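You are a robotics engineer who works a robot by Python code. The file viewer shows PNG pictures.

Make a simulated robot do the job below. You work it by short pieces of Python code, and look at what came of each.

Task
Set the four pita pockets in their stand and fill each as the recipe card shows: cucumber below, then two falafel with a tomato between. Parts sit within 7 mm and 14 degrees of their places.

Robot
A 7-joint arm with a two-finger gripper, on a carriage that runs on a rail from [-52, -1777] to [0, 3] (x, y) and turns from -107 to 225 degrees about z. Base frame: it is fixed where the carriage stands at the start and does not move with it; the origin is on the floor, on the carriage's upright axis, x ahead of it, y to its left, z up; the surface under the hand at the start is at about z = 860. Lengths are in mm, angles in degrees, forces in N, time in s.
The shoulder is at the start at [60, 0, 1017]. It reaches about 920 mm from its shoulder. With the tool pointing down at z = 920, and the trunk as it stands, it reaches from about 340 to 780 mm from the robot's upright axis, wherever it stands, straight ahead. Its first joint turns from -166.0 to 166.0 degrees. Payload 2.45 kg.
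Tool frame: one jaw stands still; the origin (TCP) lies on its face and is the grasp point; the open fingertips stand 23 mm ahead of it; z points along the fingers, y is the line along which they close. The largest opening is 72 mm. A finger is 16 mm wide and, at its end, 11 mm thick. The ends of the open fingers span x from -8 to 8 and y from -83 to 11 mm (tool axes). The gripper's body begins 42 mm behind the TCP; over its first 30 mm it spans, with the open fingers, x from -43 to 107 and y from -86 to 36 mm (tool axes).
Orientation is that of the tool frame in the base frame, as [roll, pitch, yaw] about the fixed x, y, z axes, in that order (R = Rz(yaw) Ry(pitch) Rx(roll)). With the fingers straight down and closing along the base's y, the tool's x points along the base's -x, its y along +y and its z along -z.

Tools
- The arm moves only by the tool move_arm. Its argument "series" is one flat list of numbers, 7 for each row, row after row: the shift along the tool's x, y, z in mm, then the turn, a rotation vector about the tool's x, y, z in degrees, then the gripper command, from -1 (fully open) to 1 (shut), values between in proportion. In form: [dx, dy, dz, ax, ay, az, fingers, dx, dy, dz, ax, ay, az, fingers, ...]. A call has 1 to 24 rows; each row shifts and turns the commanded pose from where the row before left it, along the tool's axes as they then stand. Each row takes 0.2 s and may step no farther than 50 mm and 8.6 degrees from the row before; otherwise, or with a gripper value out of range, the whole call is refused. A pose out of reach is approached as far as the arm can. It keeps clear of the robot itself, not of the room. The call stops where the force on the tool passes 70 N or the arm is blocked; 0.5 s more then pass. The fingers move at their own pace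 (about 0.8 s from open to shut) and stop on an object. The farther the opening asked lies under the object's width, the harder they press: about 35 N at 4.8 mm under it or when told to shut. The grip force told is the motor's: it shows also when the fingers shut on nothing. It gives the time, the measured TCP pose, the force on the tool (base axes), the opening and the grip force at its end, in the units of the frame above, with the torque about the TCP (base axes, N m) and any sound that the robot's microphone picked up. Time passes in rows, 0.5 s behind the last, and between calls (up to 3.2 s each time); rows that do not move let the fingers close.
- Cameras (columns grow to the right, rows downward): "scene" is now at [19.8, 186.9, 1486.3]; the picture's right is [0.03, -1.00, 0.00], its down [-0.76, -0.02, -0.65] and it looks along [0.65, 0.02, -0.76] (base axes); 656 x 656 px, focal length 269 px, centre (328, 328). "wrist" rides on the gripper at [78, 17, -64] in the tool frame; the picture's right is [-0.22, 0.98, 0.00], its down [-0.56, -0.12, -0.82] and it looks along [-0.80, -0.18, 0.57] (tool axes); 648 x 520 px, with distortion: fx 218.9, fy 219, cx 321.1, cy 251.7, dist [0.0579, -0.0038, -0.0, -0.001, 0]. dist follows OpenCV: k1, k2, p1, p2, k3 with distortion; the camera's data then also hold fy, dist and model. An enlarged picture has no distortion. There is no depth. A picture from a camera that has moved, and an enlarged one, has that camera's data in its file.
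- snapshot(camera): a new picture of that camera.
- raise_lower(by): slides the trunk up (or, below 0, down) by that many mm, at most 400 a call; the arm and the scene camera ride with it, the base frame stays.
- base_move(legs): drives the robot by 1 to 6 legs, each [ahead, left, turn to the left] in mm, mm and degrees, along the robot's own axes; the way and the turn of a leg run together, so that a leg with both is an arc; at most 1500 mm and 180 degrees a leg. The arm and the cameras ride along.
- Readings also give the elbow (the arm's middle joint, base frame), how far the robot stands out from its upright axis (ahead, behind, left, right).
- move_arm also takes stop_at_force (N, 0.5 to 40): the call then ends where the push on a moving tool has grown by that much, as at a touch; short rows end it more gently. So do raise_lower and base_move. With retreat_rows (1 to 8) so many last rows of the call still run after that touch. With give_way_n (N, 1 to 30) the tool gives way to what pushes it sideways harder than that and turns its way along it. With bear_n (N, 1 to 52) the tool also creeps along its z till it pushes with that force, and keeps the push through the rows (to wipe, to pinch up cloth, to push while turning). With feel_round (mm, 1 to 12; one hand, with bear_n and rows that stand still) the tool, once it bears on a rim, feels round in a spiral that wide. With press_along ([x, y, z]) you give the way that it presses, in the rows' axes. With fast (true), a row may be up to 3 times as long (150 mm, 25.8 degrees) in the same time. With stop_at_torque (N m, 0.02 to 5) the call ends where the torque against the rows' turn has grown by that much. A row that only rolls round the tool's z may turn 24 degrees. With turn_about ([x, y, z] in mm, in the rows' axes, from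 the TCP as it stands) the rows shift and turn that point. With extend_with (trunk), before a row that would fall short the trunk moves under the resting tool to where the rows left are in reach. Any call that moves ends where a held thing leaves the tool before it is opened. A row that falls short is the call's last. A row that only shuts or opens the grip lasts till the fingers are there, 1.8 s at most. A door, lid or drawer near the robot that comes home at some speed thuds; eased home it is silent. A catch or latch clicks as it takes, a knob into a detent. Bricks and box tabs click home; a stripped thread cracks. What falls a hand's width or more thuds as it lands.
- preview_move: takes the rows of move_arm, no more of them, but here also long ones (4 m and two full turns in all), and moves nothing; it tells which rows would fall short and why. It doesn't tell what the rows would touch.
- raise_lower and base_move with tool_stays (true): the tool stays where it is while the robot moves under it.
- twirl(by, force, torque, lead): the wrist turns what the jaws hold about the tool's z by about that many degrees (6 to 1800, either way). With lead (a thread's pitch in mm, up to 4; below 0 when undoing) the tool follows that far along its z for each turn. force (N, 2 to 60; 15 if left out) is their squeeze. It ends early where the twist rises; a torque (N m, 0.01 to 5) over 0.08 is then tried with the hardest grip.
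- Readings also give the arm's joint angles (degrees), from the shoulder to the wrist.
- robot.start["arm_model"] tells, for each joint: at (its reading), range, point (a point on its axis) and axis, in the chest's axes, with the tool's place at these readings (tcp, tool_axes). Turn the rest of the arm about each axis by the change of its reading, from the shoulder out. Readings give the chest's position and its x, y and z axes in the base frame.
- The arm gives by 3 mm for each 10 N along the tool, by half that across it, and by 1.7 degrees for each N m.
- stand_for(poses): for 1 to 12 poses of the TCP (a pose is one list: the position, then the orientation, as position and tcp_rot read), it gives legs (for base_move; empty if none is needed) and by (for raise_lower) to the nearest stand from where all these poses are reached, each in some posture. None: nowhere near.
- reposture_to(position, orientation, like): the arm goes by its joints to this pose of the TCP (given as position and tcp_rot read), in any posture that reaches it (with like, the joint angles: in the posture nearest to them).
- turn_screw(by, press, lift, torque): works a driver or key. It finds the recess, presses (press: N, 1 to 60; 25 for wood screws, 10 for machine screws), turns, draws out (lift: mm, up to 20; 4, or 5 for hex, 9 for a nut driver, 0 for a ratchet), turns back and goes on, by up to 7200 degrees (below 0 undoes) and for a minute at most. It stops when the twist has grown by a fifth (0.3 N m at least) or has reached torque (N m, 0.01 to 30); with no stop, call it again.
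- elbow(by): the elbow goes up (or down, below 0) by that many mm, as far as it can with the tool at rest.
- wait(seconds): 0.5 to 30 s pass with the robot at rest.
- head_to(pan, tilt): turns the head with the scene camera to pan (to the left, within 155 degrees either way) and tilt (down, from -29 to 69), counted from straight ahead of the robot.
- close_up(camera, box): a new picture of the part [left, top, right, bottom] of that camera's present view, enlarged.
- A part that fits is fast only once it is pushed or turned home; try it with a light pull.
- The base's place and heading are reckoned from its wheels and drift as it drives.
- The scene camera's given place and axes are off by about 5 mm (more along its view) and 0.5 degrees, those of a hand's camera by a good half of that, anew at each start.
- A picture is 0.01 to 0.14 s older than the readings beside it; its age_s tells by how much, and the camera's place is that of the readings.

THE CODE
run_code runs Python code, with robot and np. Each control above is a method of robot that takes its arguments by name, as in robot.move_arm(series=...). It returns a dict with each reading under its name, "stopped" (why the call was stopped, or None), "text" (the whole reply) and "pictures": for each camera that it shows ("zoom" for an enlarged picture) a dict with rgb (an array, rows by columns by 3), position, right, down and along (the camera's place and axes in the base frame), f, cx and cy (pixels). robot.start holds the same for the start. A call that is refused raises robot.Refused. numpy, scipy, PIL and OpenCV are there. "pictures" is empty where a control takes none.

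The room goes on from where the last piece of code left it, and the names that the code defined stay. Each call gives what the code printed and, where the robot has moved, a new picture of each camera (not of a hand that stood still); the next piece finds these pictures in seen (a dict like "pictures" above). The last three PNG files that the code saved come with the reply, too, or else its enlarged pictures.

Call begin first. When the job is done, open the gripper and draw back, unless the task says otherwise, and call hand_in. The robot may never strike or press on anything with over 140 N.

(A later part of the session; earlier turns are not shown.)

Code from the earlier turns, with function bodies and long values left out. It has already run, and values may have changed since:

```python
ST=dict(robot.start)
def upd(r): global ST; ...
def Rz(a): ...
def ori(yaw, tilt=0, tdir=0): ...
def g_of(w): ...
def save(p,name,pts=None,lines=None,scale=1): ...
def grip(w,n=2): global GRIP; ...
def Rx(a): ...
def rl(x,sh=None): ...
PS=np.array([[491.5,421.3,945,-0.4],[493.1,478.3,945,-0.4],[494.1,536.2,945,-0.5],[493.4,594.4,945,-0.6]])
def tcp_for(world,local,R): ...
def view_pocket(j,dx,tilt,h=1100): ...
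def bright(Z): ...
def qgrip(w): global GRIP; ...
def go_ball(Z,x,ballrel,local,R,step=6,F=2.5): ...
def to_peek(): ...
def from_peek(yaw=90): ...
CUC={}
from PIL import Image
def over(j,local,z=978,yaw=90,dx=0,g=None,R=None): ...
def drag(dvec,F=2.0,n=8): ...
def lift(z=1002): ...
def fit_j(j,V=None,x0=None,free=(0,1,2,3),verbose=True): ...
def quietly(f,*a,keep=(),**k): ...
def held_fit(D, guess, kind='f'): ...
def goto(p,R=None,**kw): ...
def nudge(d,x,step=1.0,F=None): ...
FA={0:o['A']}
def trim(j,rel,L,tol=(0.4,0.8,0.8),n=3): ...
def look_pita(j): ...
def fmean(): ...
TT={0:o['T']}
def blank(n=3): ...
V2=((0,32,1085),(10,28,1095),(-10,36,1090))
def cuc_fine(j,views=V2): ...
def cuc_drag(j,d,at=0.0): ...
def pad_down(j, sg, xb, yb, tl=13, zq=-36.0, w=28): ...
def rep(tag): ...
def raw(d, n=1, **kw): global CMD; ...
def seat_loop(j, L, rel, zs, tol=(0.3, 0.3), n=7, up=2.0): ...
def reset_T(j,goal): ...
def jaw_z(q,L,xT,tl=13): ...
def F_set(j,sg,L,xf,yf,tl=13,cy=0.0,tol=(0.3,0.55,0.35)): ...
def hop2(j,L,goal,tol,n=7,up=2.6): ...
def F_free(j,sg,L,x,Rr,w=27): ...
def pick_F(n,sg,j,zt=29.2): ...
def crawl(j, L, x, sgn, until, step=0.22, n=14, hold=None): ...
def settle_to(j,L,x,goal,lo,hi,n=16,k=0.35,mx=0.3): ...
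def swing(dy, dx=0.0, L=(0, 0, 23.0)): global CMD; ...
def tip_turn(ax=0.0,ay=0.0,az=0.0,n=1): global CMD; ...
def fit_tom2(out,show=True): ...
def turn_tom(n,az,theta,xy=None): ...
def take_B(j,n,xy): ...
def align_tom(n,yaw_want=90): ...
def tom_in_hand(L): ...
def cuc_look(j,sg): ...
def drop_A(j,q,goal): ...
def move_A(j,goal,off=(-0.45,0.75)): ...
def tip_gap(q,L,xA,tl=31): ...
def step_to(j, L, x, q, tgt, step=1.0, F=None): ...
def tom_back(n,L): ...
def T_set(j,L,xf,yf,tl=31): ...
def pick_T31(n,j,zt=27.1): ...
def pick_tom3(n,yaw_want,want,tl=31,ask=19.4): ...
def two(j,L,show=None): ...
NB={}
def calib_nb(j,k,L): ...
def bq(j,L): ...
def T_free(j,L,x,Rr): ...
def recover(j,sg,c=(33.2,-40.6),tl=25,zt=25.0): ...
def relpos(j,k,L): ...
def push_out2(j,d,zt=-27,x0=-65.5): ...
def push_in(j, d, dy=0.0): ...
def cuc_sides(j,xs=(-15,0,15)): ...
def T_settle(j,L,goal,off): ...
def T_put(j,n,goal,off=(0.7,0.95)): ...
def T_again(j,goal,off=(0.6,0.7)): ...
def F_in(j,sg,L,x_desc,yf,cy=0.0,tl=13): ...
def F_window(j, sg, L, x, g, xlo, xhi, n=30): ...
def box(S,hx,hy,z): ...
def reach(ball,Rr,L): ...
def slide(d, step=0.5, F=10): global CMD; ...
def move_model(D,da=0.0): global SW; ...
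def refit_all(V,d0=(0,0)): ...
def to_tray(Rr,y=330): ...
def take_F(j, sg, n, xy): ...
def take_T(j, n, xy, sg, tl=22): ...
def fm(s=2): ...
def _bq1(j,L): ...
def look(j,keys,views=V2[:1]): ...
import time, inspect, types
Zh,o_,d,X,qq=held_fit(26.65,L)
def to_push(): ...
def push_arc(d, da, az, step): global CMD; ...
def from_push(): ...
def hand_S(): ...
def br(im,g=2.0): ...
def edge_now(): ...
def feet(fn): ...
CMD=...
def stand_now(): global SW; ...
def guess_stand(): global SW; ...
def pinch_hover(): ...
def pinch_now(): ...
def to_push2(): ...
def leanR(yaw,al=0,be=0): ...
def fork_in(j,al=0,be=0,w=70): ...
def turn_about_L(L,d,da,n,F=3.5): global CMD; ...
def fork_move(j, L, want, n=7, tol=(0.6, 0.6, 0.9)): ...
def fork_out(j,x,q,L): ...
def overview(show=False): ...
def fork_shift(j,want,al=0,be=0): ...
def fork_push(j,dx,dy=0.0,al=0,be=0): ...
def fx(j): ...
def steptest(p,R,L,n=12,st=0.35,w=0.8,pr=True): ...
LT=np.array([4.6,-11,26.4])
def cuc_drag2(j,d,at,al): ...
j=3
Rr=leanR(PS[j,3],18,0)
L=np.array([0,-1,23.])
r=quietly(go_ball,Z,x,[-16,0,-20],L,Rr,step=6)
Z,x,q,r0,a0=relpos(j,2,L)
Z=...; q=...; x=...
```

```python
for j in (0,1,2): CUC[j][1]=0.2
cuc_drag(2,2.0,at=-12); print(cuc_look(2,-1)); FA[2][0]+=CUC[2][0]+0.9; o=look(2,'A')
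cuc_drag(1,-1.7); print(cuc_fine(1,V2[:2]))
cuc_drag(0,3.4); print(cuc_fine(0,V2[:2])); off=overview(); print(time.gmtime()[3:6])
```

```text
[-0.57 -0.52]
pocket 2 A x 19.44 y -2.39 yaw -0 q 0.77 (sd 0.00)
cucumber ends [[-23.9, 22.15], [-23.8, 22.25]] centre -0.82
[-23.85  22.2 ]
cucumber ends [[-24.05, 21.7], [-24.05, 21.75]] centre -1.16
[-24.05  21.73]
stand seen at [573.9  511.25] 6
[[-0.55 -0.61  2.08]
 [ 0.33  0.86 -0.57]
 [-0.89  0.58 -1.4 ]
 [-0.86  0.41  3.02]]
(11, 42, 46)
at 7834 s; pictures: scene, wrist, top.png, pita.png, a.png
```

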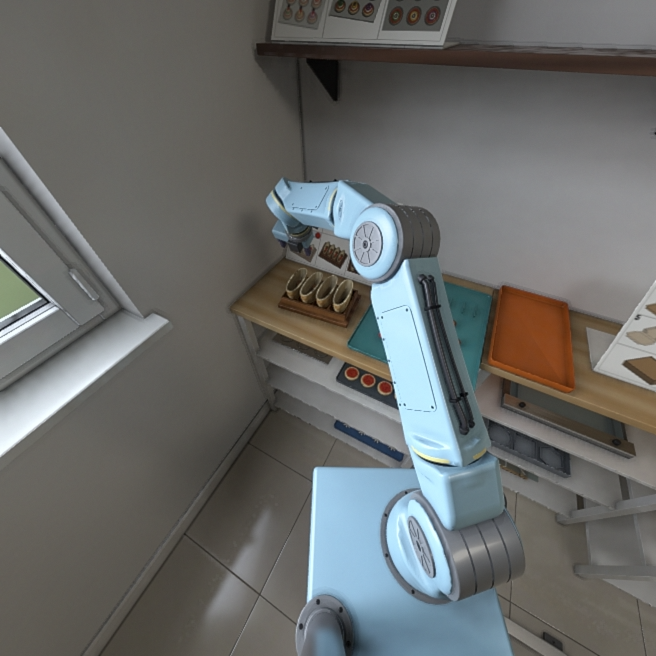

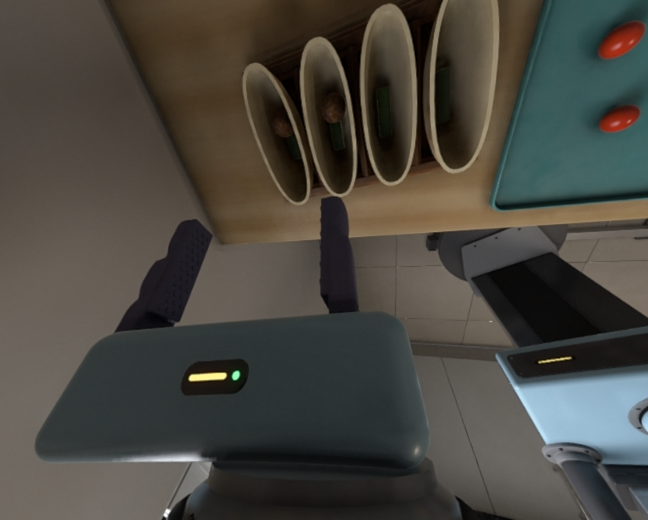

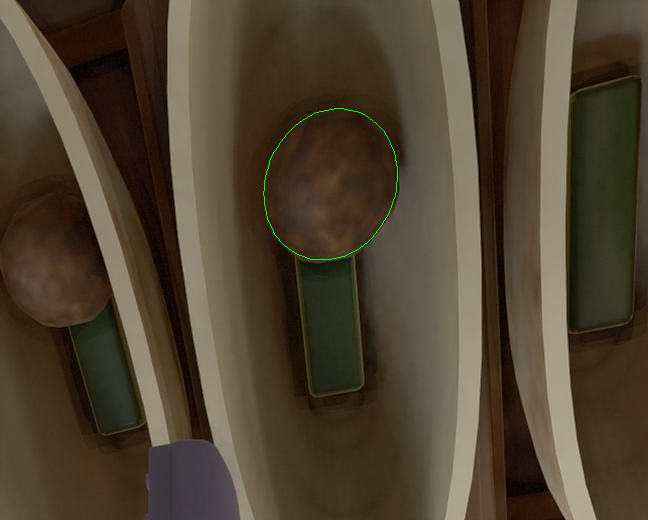

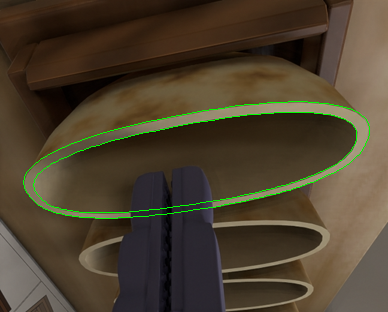

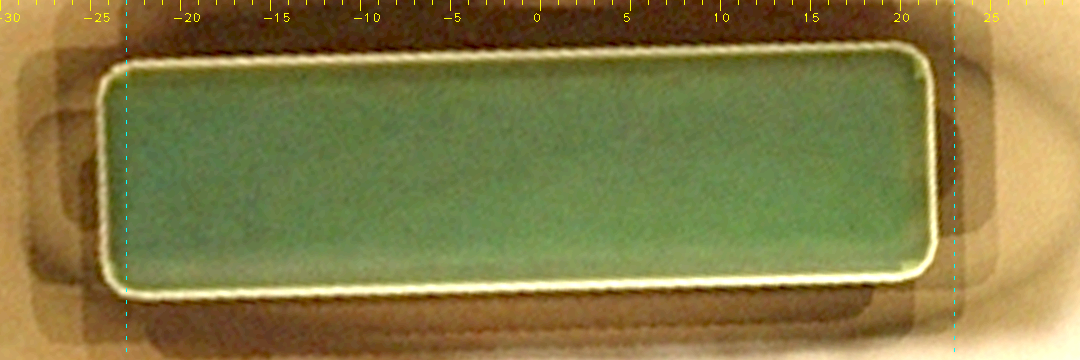

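```python
def outR(j,al,be): return Rz(PS[j,3])@Rx(be)@ori(-90)@Rx(-al)
def wpos(j,x,y,z): return np.r_[PS[j,:2],945]+Rz(PS[j,3])@np.array([x,y,z])
print(ST['joint angles'],ST['elbow'])
for j in (3,2,1,0):
    for al,be in ((8,0),(12,0),(12,5),(15,5),(15,8),(18,8),(20,8)):
        Rr=outR(j,al,be); print(j,al,be,reach(wpos(j,23,2.6,-35.5),Rr,[1,-12.9,24]),reach(wpos(j,12,0,30),Rr,[1,-12.9,24]))
    print(j,'B',reach(wpos(j,-22,2.6,-35.5),ori(90+PS[j,3])@Rx(13),[-2.6,-11.9,29]),reach(wpos(j,-22,2.6,30),ori(90+PS[j,3])@Rx(13),[-2.6,-11.9,29]),'A in',reach(wpos(j,22,2.6,-35.5),ori(-90+PS[j,3])@Rx(13),[2.6,-11.9,29]),reach(wpos(j,22,2.6,30),ori(-90+PS[j,3])@Rx(13),[2.6,-11.9,29]))
```

```text
[-14.9, 46.2, 23.0, 64.3, -59.2, 68.8, -127.7] [287.0, 241.7, 1335.0]
3 8 0 (np.float64(776.8), None) (np.float64(772.8), None)
3 12 0 (np.float64(766.1), None) (np.float64(762.1), None)
3 12 5 (np.float64(754.3), None) (np.float64(750.2), None)
3 15 5 (np.float64(746.3), None) (np.float64(742.2), None)
3 15 8 (np.float64(739.3), None) (np.float64(735.1), None)
3 18 8 (np.float64(731.6), np.float64(21.3)) (np.float64(727.2), np.float64(27.7))
3 20 8 (np.float64(726.5), np.float64(28.5)) (np.float64(722.0), np.float64(32.8))
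3 B (np.float64(711.8), np.float64(40.5)) (np.float64(717.9), np.float64(36.2)) A in (np.float64(832.5), None) (np.float64(837.7), None)
2 8 0 (np.float64(737.5), None) (np.float64(733.9), None)
2 12 0 (np.float64(727.0), np.float64(27.9)) (np.float64(723.4), np.float64(31.6))
2 12 5 (np.float64(714.9), np.float64(38.4)) (np.float64(711.2), np.float64(40.8))
2 15 5 (np.float64(707.1), np.float64(43.4)) (np.float64(703.4), np.float64(45.5))
2 15 8 (np.float64(700.0), np.float64(47.3)) (np.float64(696.1), np.float64(49.3))
2 18 8 (np.float64(692.3), np.float64(51.1)) (np.float64(688.4), np.float64(52.9))
2 20 8 (np.float64(687.4), np.float64(53.4)) (np.float64(683.4), np.float64(55.2))
2 B (np.float64(673.9), np.float64(59.0)) (np.float64(680.4), np.float64(56.4)) A in (np.float64(792.3), None) (np.float64(797.8), None)
1 8 0 (np.float64(702.2), np.float64(46.1)) (np.float64(698.5), np.float64(48.1))
1 12 0 (np.float64(690.9), np.float64(51.8)) (np.float64(687.3), np.float64(53.4))
1 12 5 (np.float64(679.9), np.float64(56.6)) (np.float64(676.2), np.float64(58.2))
1 15 5 (np.float64(671.5), np.float64(60.0)) (np.float64(667.7), np.float64(61.5))
1 15 8 (np.float64(665.0), np.float64(62.5)) (np.float64(661.1), np.float64(63.9))
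1 18 8 (np.float64(656.8), np.float64(65.4)) (np.float64(652.8), np.float64(66.8))
1 20 8 (np.float64(651.5), np.float64(67.3)) (np.float64(647.4), np.float64(68.7))
1 B (np.float64(634.0), np.float64(73.0)) (np.float64(640.8), np.float64(70.8)) A in (np.float64(760.5), None) (np.float64(766.2), None)
0 8 0 (np.float64(667.2), np.float64(61.6)) (np.float64(663.4), np.float64(63.1))
0 12 0 (np.float64(655.0), np.float64(66.1)) (np.float64(651.2), np.float64(67.4))
0 12 5 (np.float64(645.7), np.float64(69.2)) (np.float64(641.8), np.float64(70.5))
0 15 5 (np.float64(636.6), np.float64(72.2)) (np.float64(632.7), np.float64(73.4))
0 15 8 (np.float64(631.2), np.float64(73.9)) (np.float64(627.1), np.float64(75.1))
0 18 8 (np.float64(622.2), np.float64(76.6)) (np.float64(618.0), np.float64(77.8))
0 20 8 (np.float64(616.3), np.float64(78.3)) (np.float64(612.0), np.float64(79.6))
0 B (np.float64(592.9), np.float64(84.9)) (np.float64(600.2), np.float64(82.9)) A in (np.float64(730.2), np.float64(23.7)) (np.float64(736.2), None)
at 7834 s; pictures: none, as the robot has not moved
```

```python
j=3; o=look(3,'A'); quietly(from_peek,0); Rr=outR(j,21,10); L=np.array([1.0,-12.5,26.0]); c=np.r_[FA[j][:2]+[-0.2,0.8],-35.8]
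ax=Rz(PS[j,3]).T@Rr[:,2]; side=Rz(PS[j,3]).T@Rr[:,1]; c1=c+side*1.2; print(c,reach(wpos(j,*c),Rr,L))
def over2(j,L,Rr,rel,g=None):
    p,Rc_=CMD
    if p[2]<995: goto([p[0],p[1],1000],Rc_,step=25,gain=0.15,quiet=True)
    t=tcp_for(wpos(j,*rel),L,Rr); t2=t-Rr[:,2]*18
    goto(t2,Rr,g=g,gain=0.15,quiet=True); goto(t,Rr,step=12,gain=0.15,quiet=True); return look_pita(j)
quietly(goto,[530,540,1020],Rr,gain=0.15,quiet=True,g=g_of(31))
Z,x=quietly(over2,j,L,Rr,c1-ax*58,g_of(31)); print(x,QUAL,ST['joint angles'])
r=quietly(go_ball,Z,x,c1-ax*27,L,Rr,step=6); assert not r['stopped']
Z,x,q=quietly(trim,j,c1-ax*15,L,tol=(0.5,0.7,0.8),n=4); print('pre',q,c1-ax*15,QUAL,ST['joint angles'])
a=robot.close_up(camera='scene',box=[260,245,340,325])['pictures']['zoom']; Image.fromarray(br(a['rgb'])).save('b.png'); save(Z,'a.png',lines=rl(x))
```

```text
pocket 3 A x 19.29 y -0.84 yaw -1 q 0.63 (sd 0.00)
[ 19.09  -0.04 -35.8 ] (np.float64(714.2), np.float64(38.9))
[568.74 598.82 942.54   6.6    0.     0.  ] (282, 0.13805876170838438) [-32.2, 63.6, -23.6, 48.5, 2.9, 56.7, 111.4]
pre [ 15.    -3.04 -21.1 ] [ 14.83  -2.55 -21.59] (227, 0.10817755848175985) [-30.9, 68.7, -23.2, 43.9, 3.7, 55.7, 112.0]
at 7852 s; pictures: scene, wrist, pita.png, b.png, a.png
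```

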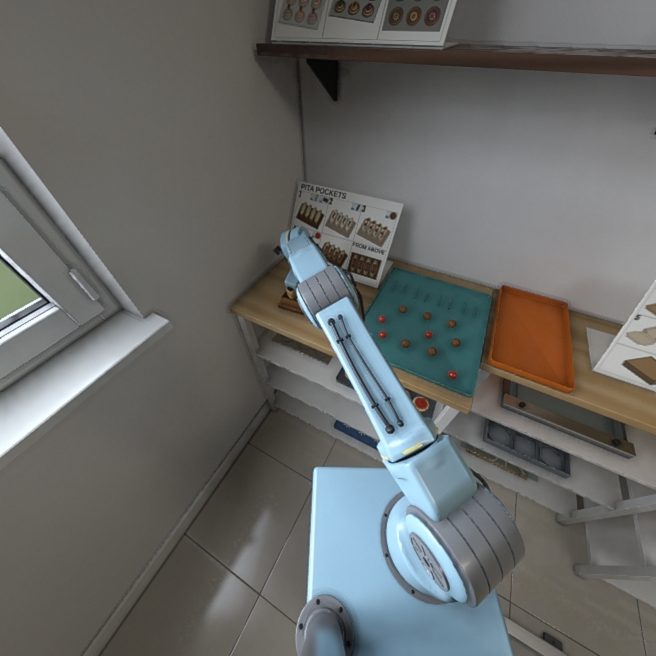

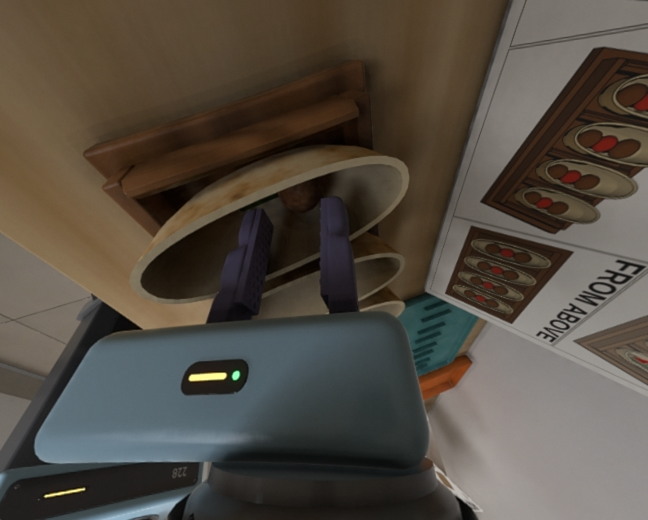

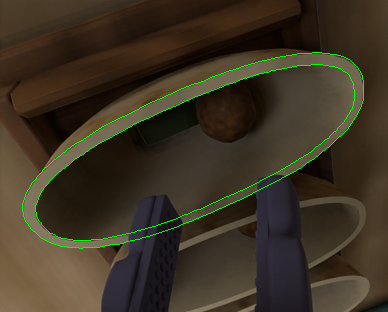

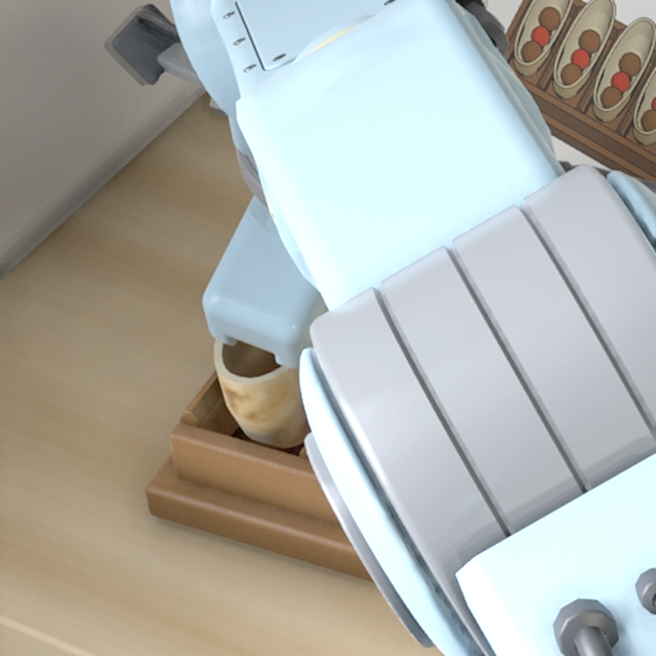

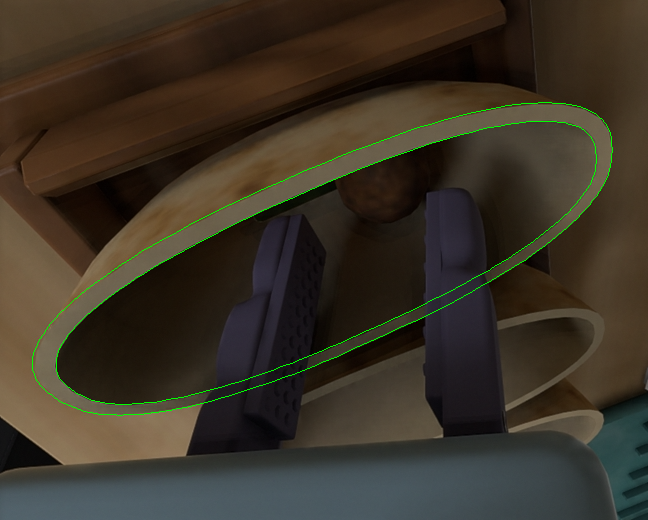

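```python
Z,x,q=step_to(j,L,x,q,c1-ax*5,step=1.2,F=2.2); Z,x,q=step_to(j,L,x,q,c+side*0.5,step=0.6,F=2.2); print(x,fm(0.6),QUAL)
if abs(q[2]-c[2])>0.6: Z,x,q=step_to(j,L,x,q,c+side*0.5,step=0.5,F=2.2)
save(Z,'a.png',lines=rl(x))
L=L+Rr.T@Rz(x[3])@(c-q); print('L',L); r=grip(22.4); assert r['grasp_force']>5 and r['width']>23.2; L[1]=-(r['width']+0.9)/2
Z,x,q=bq(j,L); print(q); nudge([0,0,1.6],x,step=0.5); Z,x,q=bq(j,L); print(q,ST['width'],ST['grasp_force'],fm(0.6)); save(bright(Z),'b.png',lines=rl(x))
```

```text
at [ 18.78  -1.41 -30.78] yaw 6.5 
at [ 19.21   0.74 -35.6 ] yaw 6.6 
[567.48 597.79 944.22   6.58   0.     0.  ] [ 0.2 -1.1 -0.7] (197, 0.1342911566335284)
L [  0.2  -12.63  26.01]
grip ask 22.4 -> 24.5 gf 14.4 F [-0.2, 0.6, -0.3] None
[ 19.01  -0.03 -35.81]
[ 19.39  -0.91 -34.65] 24.5 14.6 [ 0.9 -0.1 -0.6]
at 7861 s; pictures: scene, wrist, a.png, b.png
```

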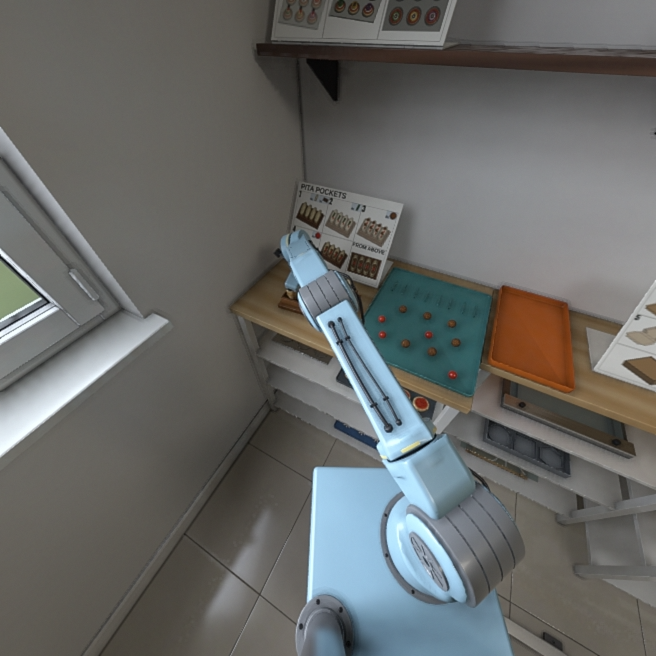

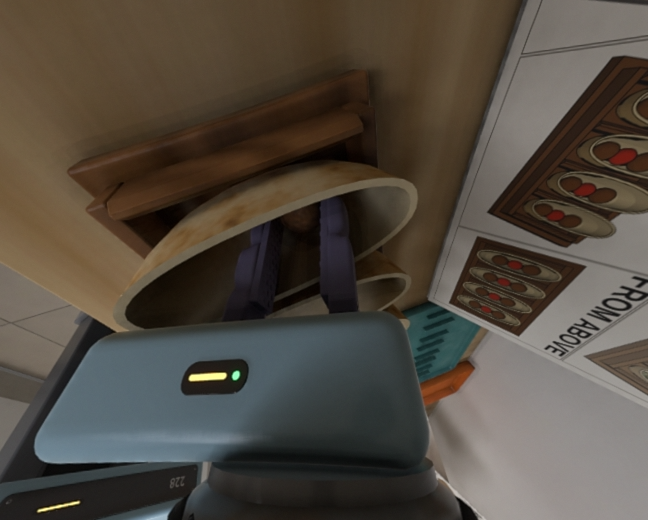

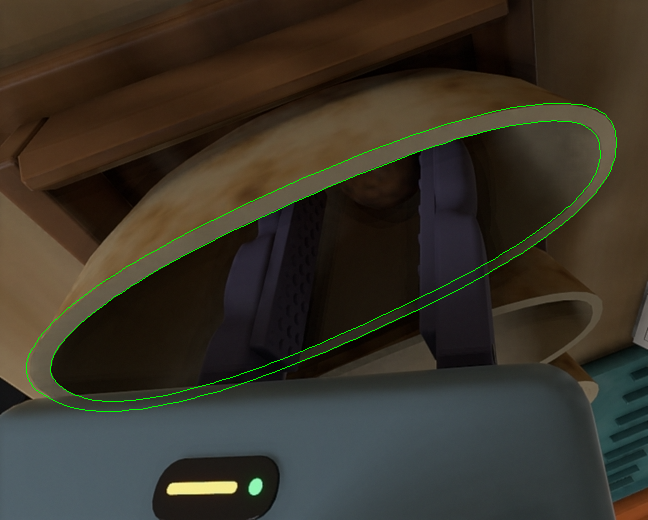

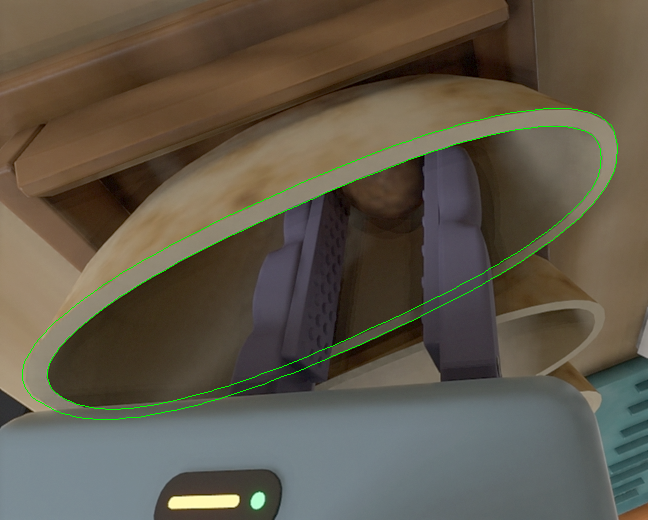

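```python
goal=np.array([CUC[3][0]+21.8,2.4]); g=np.r_[goal+[-0.2,0.8],-35.1]
nudge((g-q)*[0.8,0.8,0],x,step=0.5); upd(robot.wait(seconds=0.7))
Z,x,q,ok=settle_to(j,L,x,g,g-[0.35,0.45,0.5],g+[0.3,0.45,0.6],n=24); print(ok,q,fmean(),ST['grasp_force'])
if ok: drop_A(j,q,tuple(goal))
print(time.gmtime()[3:6])
```

```text
[ 21.36   2.98 -34.92] yaw 6.7
   [ 21.38   3.01 -34.89] yaw 6.7
   [ 22.26   3.49 -34.77] yaw 6.6
True [ 22.26   3.49 -34.77] [0.4 0.4 0.3] 13.9
pocket 3 A x 22.45 y 2.70 yaw -1 q 0.62 (sd 0.01)
cucumber [0.48 0.48] A rel 21.97 top-bq [ 0.19 -0.79]
(11, 46, 56)
at 7883 s; pictures: scene, wrist, top.png
```

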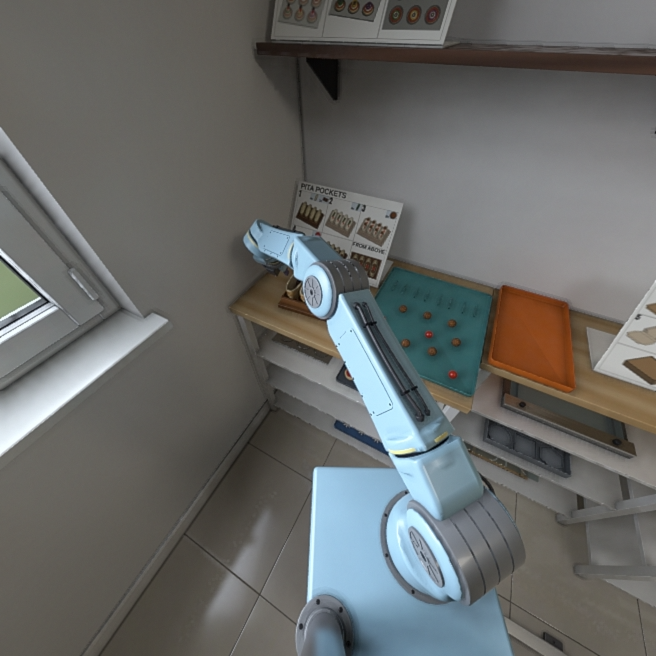

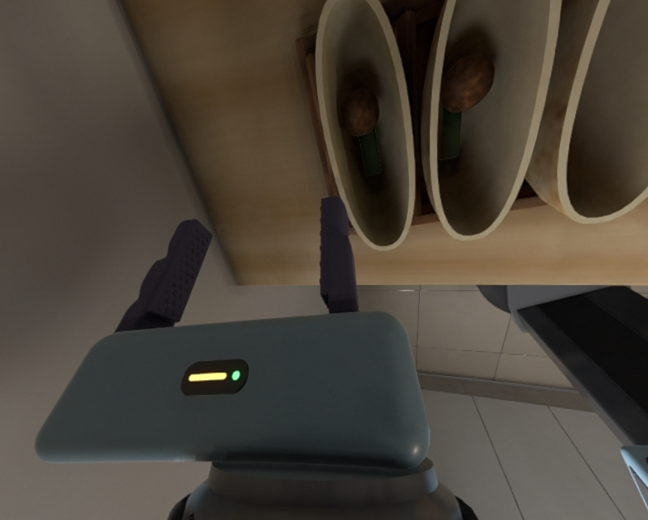

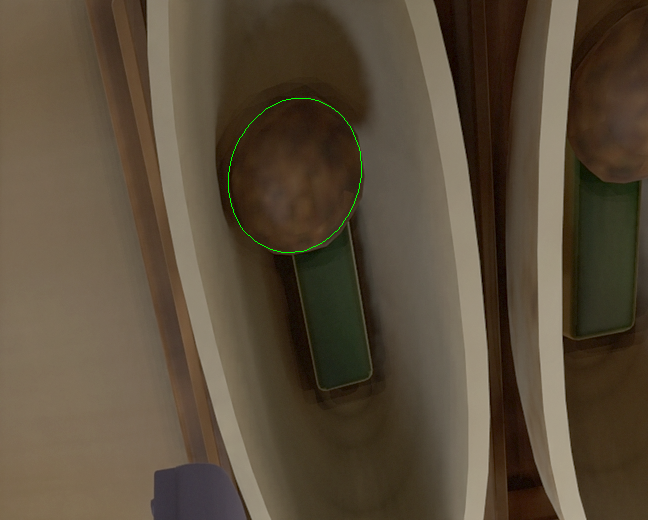

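```python
def peek_to_tray(yaw=90):
    quietly(from_peek,yaw); quietly(goto,[520,340,1012],ori(yaw),gain=0.15,quiet=True)
peek_to_tray(90); LT=pick_tom3('t1',85,[4.8,-11.7,27.2],27); print(LT,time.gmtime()[3:6])
Zh,o_,d,X,qq=held_fit(23.0,LT,'t'); save(bright(Zh),'h.png'); print(X,qq)
```

```text
ball [518.64 259.53 874.35] D 23.12 q 0.011
pre [  5.97 -14.17  33.43] q 0.02
pre [  4.09 -12.37  26.61] q 0.02
pre [  4.39 -11.5   27.36] q 0.01
grip ask 19.4 -> 21.0 gf 13.2 F [1.3, -0.8, 2.1] None
at [496.2 263.1 902.1] err [ 1.05 -0.9  -3.2 ] aerr [-0.2   0.   -0.08] F [-0.2, 0.2, 0.5] w 19.0 gf 0.1 stop stopped in row 3: the held thing left the tool; the commanded pose is now the measured one J [-30  44 -28 121 -33  -5 -15]
Traceback (most recent call last):
  File "code421", line 3, in <module>
    peek_to_tray(90); LT=pick_tom3('t1',85,[4.8,-11.7,27.2],27); print(LT,time.gmtime()[3:6])
                         ~~~~~~~~~^^^^^^^^^^^^^^^^^^^^^^^^^^^^^
  File "code327", line 13, in pick_tom3
    p,_=CMD; goto(p+[0,0,12],R,step=4,gain=0.1,quiet=True); assert ST['grasp_force']>4; upd(robot.wait(seconds=2))
                                                                   ^^^^^^^^^^^^^^^^^^^
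AssertionError
at 7898 s; pictures: scene, wrist, 12602_zoom.png, 12605_zoom.png, 12608_zoom.png
```

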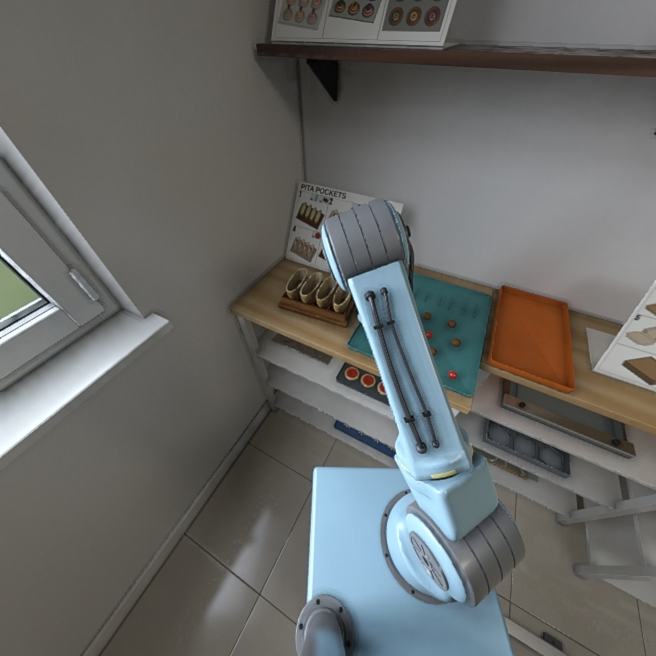

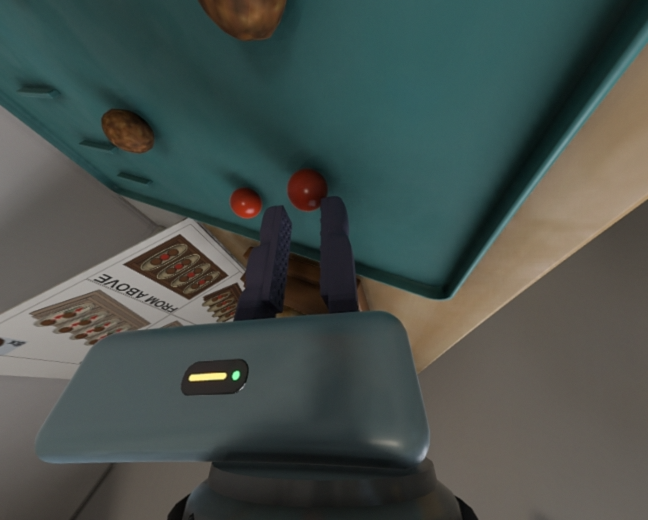

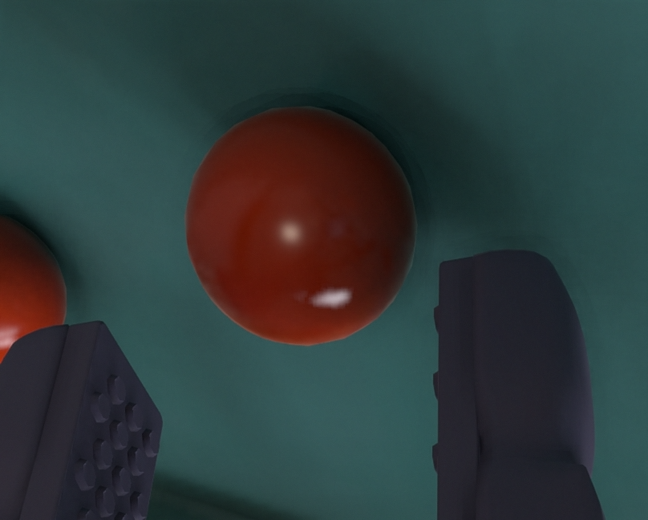

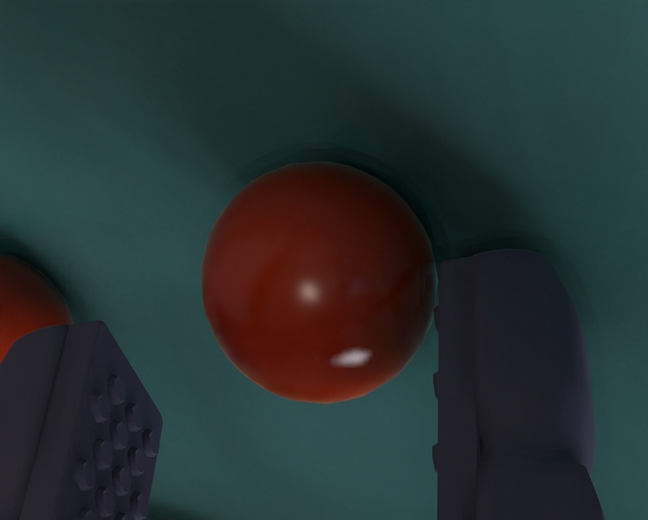

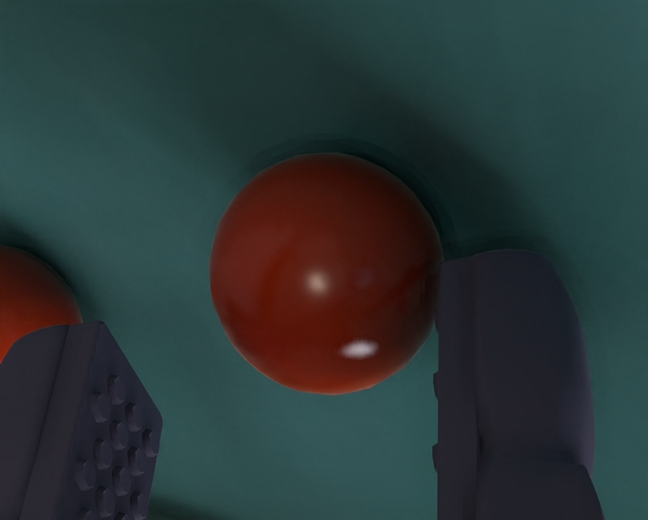

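```python
p,R=CMD; quietly(goto,p+[0,0,55],R,step=12,gain=0.1,quiet=True,g=g_of(33))
LT=pick_tom3('t2',90,[4.8,-11.6,26.3],27); print(LT,ST['joint angles'],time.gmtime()[3:6])
Zh,o_,d,X,qq=held_fit(23.0,LT,'t'); save(bright(Zh),'h.png'); print(X,qq)
```

```text
ball [585.24 282.34 874.35] D 23.08 q 0.01
pre [  5.76 -14.48  33.31] q 0.01
pre [  3.75 -12.45  25.93] q 0.01
pre [  5.2  -11.65  26.78] q 0.01
pre [  5.21 -12.13  25.71] q 0.01
pre [  5.24 -12.11  25.7 ] q 0.01
pre [  4.74 -11.52  26.41] q 0.01
grip ask 19.4 -> 21.2 gf 15.7 F [0.2, 0.4, -0.1] None
HELD t2 w 21.2 gf 15.1 L [  4.87 -10.85  26.31] [  4.76 -10.97  26.36] q 0.01 0.01
[  4.82 -10.91  26.33] [-15.4, 43.0, -12.9, 107.6, -37.3, 9.3, -27.7] (11, 49, 49)
[  5.62 -10.55  25.24] 0.009328061187112192
at 7917 s; pictures: scene, wrist, h.png
```

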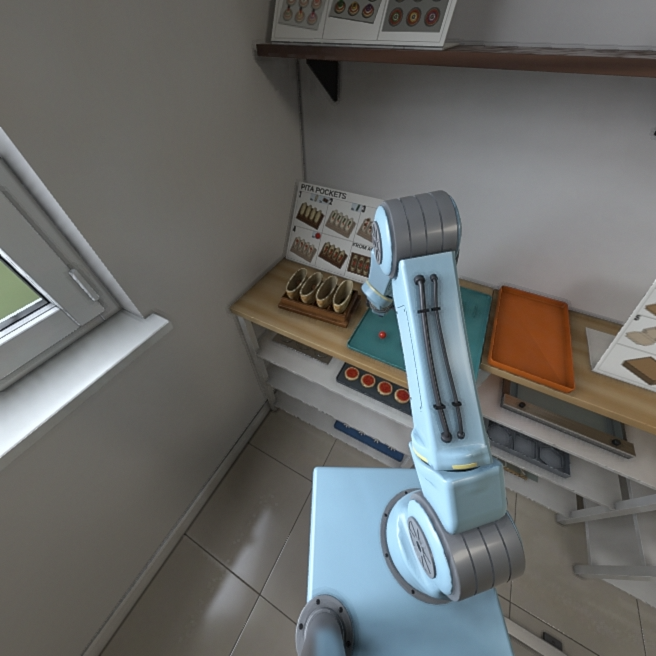

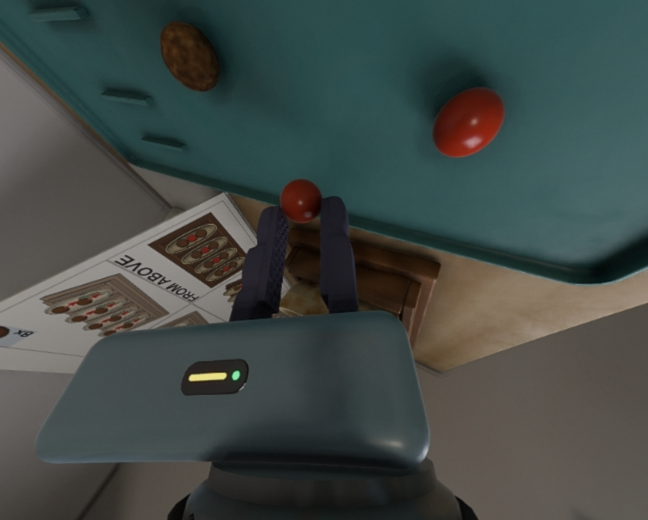

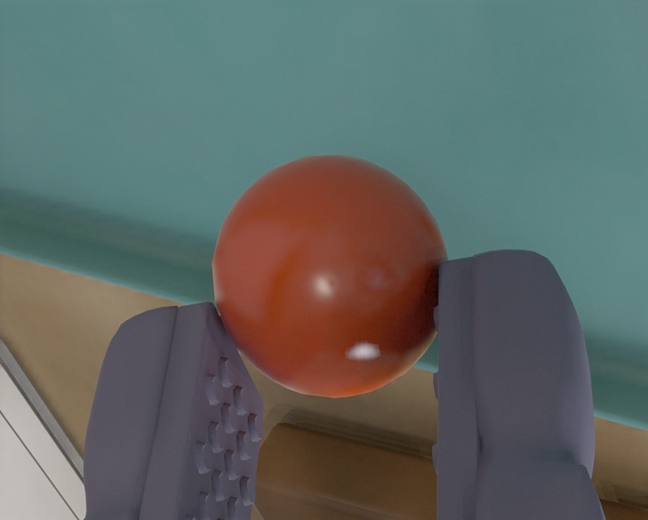

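```python
def T27_in(j,L,dx=26.2,yb=-5.75,tl=27):
    Rr=ori(90+PS[j,3])@Rx(tl); xA=FA[j][0]-0.1; goal=np.array([xA-dx,yb,-35.4]); goal[2]+=max(0,1.3-tip_gap(goal,L,xA,tl))/0.891; t=np.tan(np.radians(tl))
    p,Rc_=CMD; print('goal',goal,'tip gap %.2f'%tip_gap(goal,L,xA,tl))
    if p[1]<380: quietly(goto,[p[0]-10,p[1],1010],Rc_,step=20,gain=0.15,quiet=True); quietly(goto,[520,360,1010],Rr,step=25,astep=5,gain=0.15,quiet=True)
    Z,x=quietly(over,j,L,R=Rr,dx=goal[0]-10,z=985); assert ST['grasp_force']>5
    r=quietly(go_ball,Z,x,[goal[0]-7,yb*0.8,-12],L,Rr,step=6); assert not r['stopped']
    Z,x,q=quietly(trim,j,[goal[0]-4.5,yb,-22],L,tol=(0.7,0.7,1.5),n=2); print('at',q)
    Z,x,q=quietly(trim,j,[goal[0]-2.4,yb,-29],L,tol=(0.6,0.6,1.0),n=2); print('at',q)
    if j>0: quietly(calib_nb,j,j-1,L)
    Z,x,q=step_to(j,L,x,q,[goal[0]-1.2,yb,-32.8],step=0.8)
    Z,x,q=step_to(j,L,x,q,[goal[0]-0.5,yb,goal[2]+0.6],step=0.5); print(fmean(),ST['joint angles'],ST['grasp_force'],QUAL)
    return Z,x,q,Rr,goal
j=3; L=np.array([4.8,-10.9,26.2]); Z,x,q,Rr,goal=T27_in(j,L); save(bright(Z),'a.png',lines=rl(x)); print(tip_gap(q,L,FA[j][0]-0.1,27))
```

```text
goal [ -3.85  -5.75 -35.39] tip gap 1.30
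at [ -8.19  -6.07 -20.68]
at [ -6.61  -6.03 -28.6 ]
at [ -4.56  -5.47 -33.06] yaw 6.5 
at [ -4.21  -5.92 -34.49] yaw 6.6 
[ 0.   0.  -0.4] [-29.9, 65.9, -2.0, 52.2, -39.6, 53.7, -41.2] 15.2 (208, 0.15634734400391462)
2.267235829092627
at 7933 s; pictures: scene, wrist, pita.png, a.png
```

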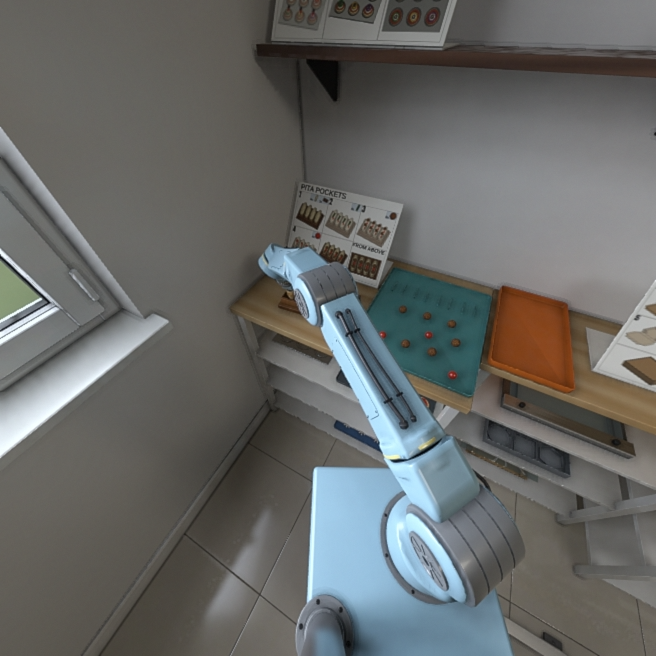

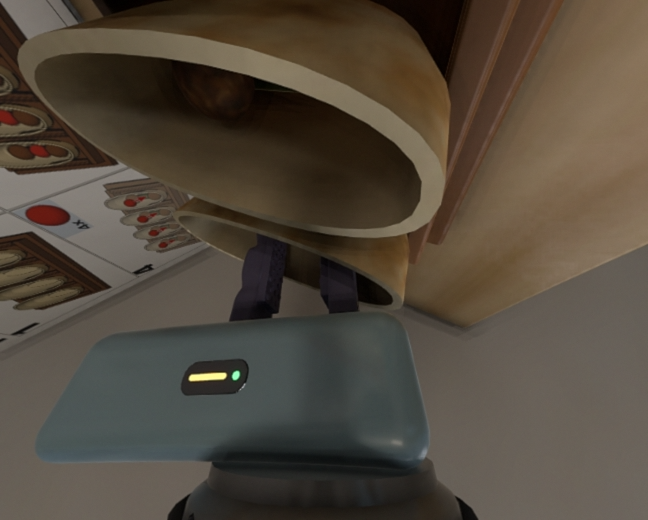

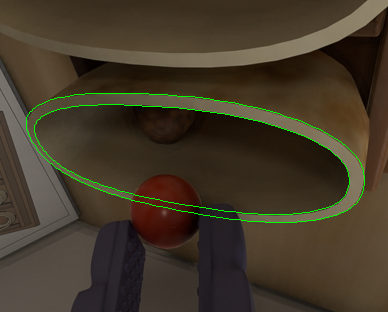

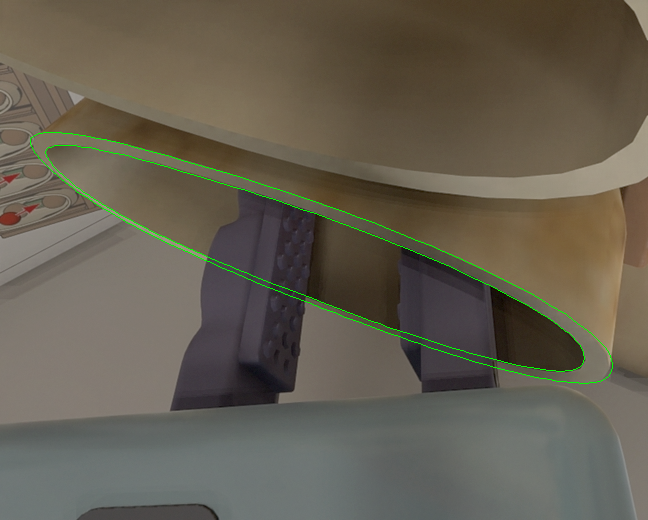

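```python
def T27_drop(j,L,x,Rr,goal):
    Z,x,q,ok=settle_to(j,L,x,goal+[-0.1,0,0.1],goal-[0.7,0.4,0.4],goal+[0.4,0.5,0.55],n=24,k=0.3,mx=0.22); print(ok,q,'gap %.2f'%tip_gap(q,L,FA[j][0]-0.1,27)); assert ok
    qgrip(44); upd(robot.wait(seconds=0.7)); Z,x,q2=bq(j,L); print('released at',q2); return x,q
def T27_out(j,x,Rr,keys='AT'):
    NB.clear(); ax=Rz(x[3]).T@Rr[:,2]
    nudge(-ax*6+[0.0,0,0.2],x,step=0.7); nudge(-ax*20+[4,0,6],x,step=4); quietly(lift); quietly(to_peek)
    o=look(j,keys,V2[:2]); print('cucumber',cuc_look(j,-1)); return o
x,q=T27_drop(j,L,x,Rr,goal); TT[j]=np.array([q[0]+0.6,q[1]+0.5,0,0]); o=T27_out(j,x,Rr); print('top-bq',TT[j][:2]-q[:2],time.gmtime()[3:6])
```

```text
[ -4.25  -5.92 -34.5 ] yaw 6.6
   [ -4.24  -5.93 -34.49] yaw 6.6
   [ -4.25  -5.9  -34.5 ] yaw 6.6
   [ -4.2   -5.89 -35.51] yaw 6.6
True [ -4.2   -5.89 -35.51] gap 1.36
released at [ -4.24  -5.63 -35.71]
pocket 3 A x 22.46 y 2.65 yaw -1 q 0.61 (sd 0.03)  T x -4.85 y -5.17 yaw 0 q 0.19 (sd 0.11)
cucumber [0.48 0.43]
top-bq [-0.65  0.72] (11, 53, 36)
at 7950 s; pictures: scene, wrist, top.png
```

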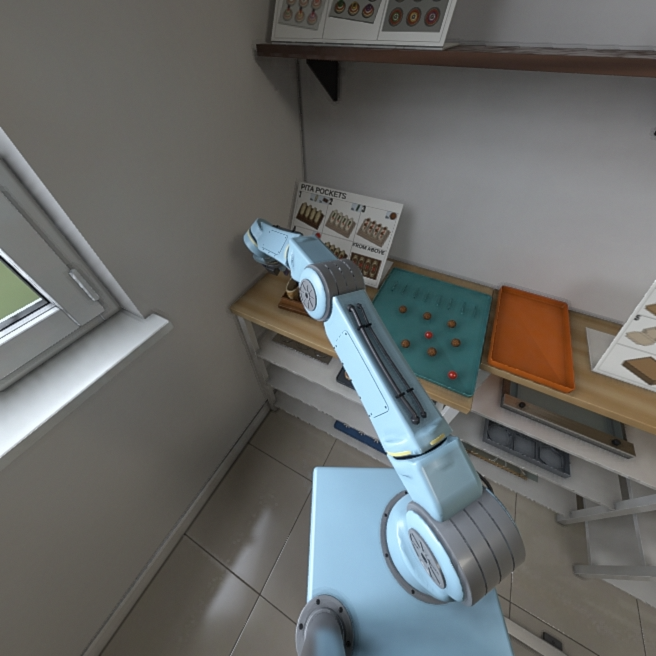

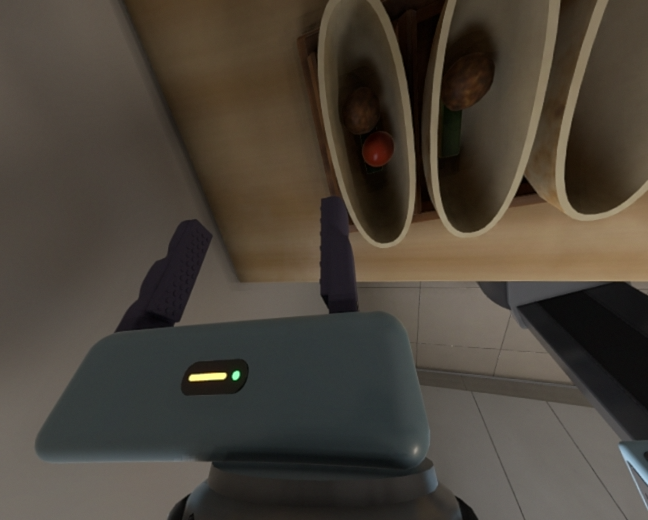

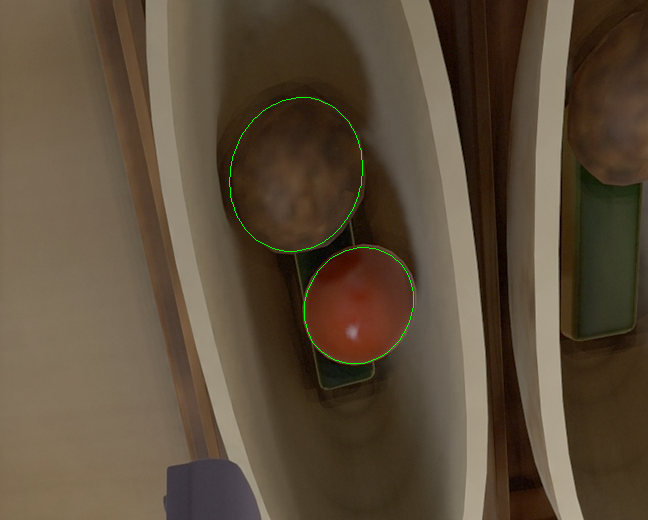

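```python
LPD=np.array([0,0,23.])
def T_push(j,Tgoal,off=11.5,tl=23,yb=-2.5,early=0.45):
    Rr=ori(90+PS[j,3])@Rx(tl); x0=TT[j][0]-11.5-1.5
    Z,x=quietly(over,j,LPD,R=Rr,dx=x0-8,z=985,g=g_of(50))
    r=quietly(go_ball,Z,x,[x0-5,yb,-12],LPD,Rr,step=6); assert not r['stopped']
    Z,x,q=quietly(trim,j,[x0-2.5,yb,-24],LPD,tol=(0.7,0.7,1.5),n=2); print('at',q)
    Z,x,q=quietly(trim,j,[x0-1.0,yb,-31],LPD,tol=(0.6,0.6,1.0),n=2); print('at',q)
    if j>0: quietly(calib_nb,j,j-1,LPD)
    Z,x,q=step_to(j,LPD,x,q,[x0-0.2,yb,-35.5],step=0.8); Z,x,q=step_to(j,LPD,x,q,[x0,yb,-37.5],step=0.5)
    mx=-99
    for it in range(40):
        Z,x,q=bq(j,LPD); mx=max(mx,q[0]); print('  ',q,'yaw %.1f'%x[3])
        if q[0]>=Tgoal-off-early: break
        far=Tgoal-off-early-q[0]; d=np.r_[0.5 if far>1.6 else 0.2,np.clip((np.array([yb,-37.5])-q[1:])*0.2,-0.12,0.12)]
        raw(Rz(x[3])@d); upd(robot.wait(seconds=0.8))
    raw(Rz(x[3])@np.array([-1.2,0,0]),n=2); o=T27_out(j,x,Rr); print('pad at %.2f  T-pad %.2f  A-T %.2f'%(mx,TT[j][0]-mx,FA[j][0]-TT[j][0])); return mx
quietly(from_peek,90); mx=T_push(3,-1.6); print(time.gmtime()[3:6])
```

```text
at [-20.15  -2.62 -22.74]
at [-19.22  -3.39 -31.53]
at [-18.37  -1.69 -35.65] yaw 6.5 
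at [-17.49  -2.81 -37.79] yaw 6.4 
   [-17.51  -2.81 -37.79] yaw 6.4
   [-17.52  -2.81 -37.79] yaw 6.4
   [-16.15  -3.31 -37.53] yaw 6.4
   [-16.19  -3.32 -37.55] yaw 6.4
   [-15.24  -2.96 -37.48] yaw 6.4
   [-15.26  -2.96 -37.47] yaw 6.4
   [-14.26  -2.59 -37.51] yaw 6.4
   [-14.25  -2.6  -37.5 ] yaw 6.4
   [-14.25  -2.59 -37.51] yaw 6.4
   [-14.25  -2.58 -37.52] yaw 6.4
   [-14.25  -2.59 -37.5 ] yaw 6.4
   [-13.93  -3.46 -37.41] yaw 6.4
   [-13.    -3.09 -37.57] yaw 6.4
pocket 3 A x 22.53 y 2.66 yaw -1 q 0.63 (sd 0.01)  T x -0.76 y -5.05 yaw 0 q 0.17 (sd 0.08)
cucumber [0.48 0.68]
pad at -13.00  T-pad 12.25  A-T 23.29
(11, 58, 31)
at 7993 s; pictures: scene, wrist, pita.png, top.png
```

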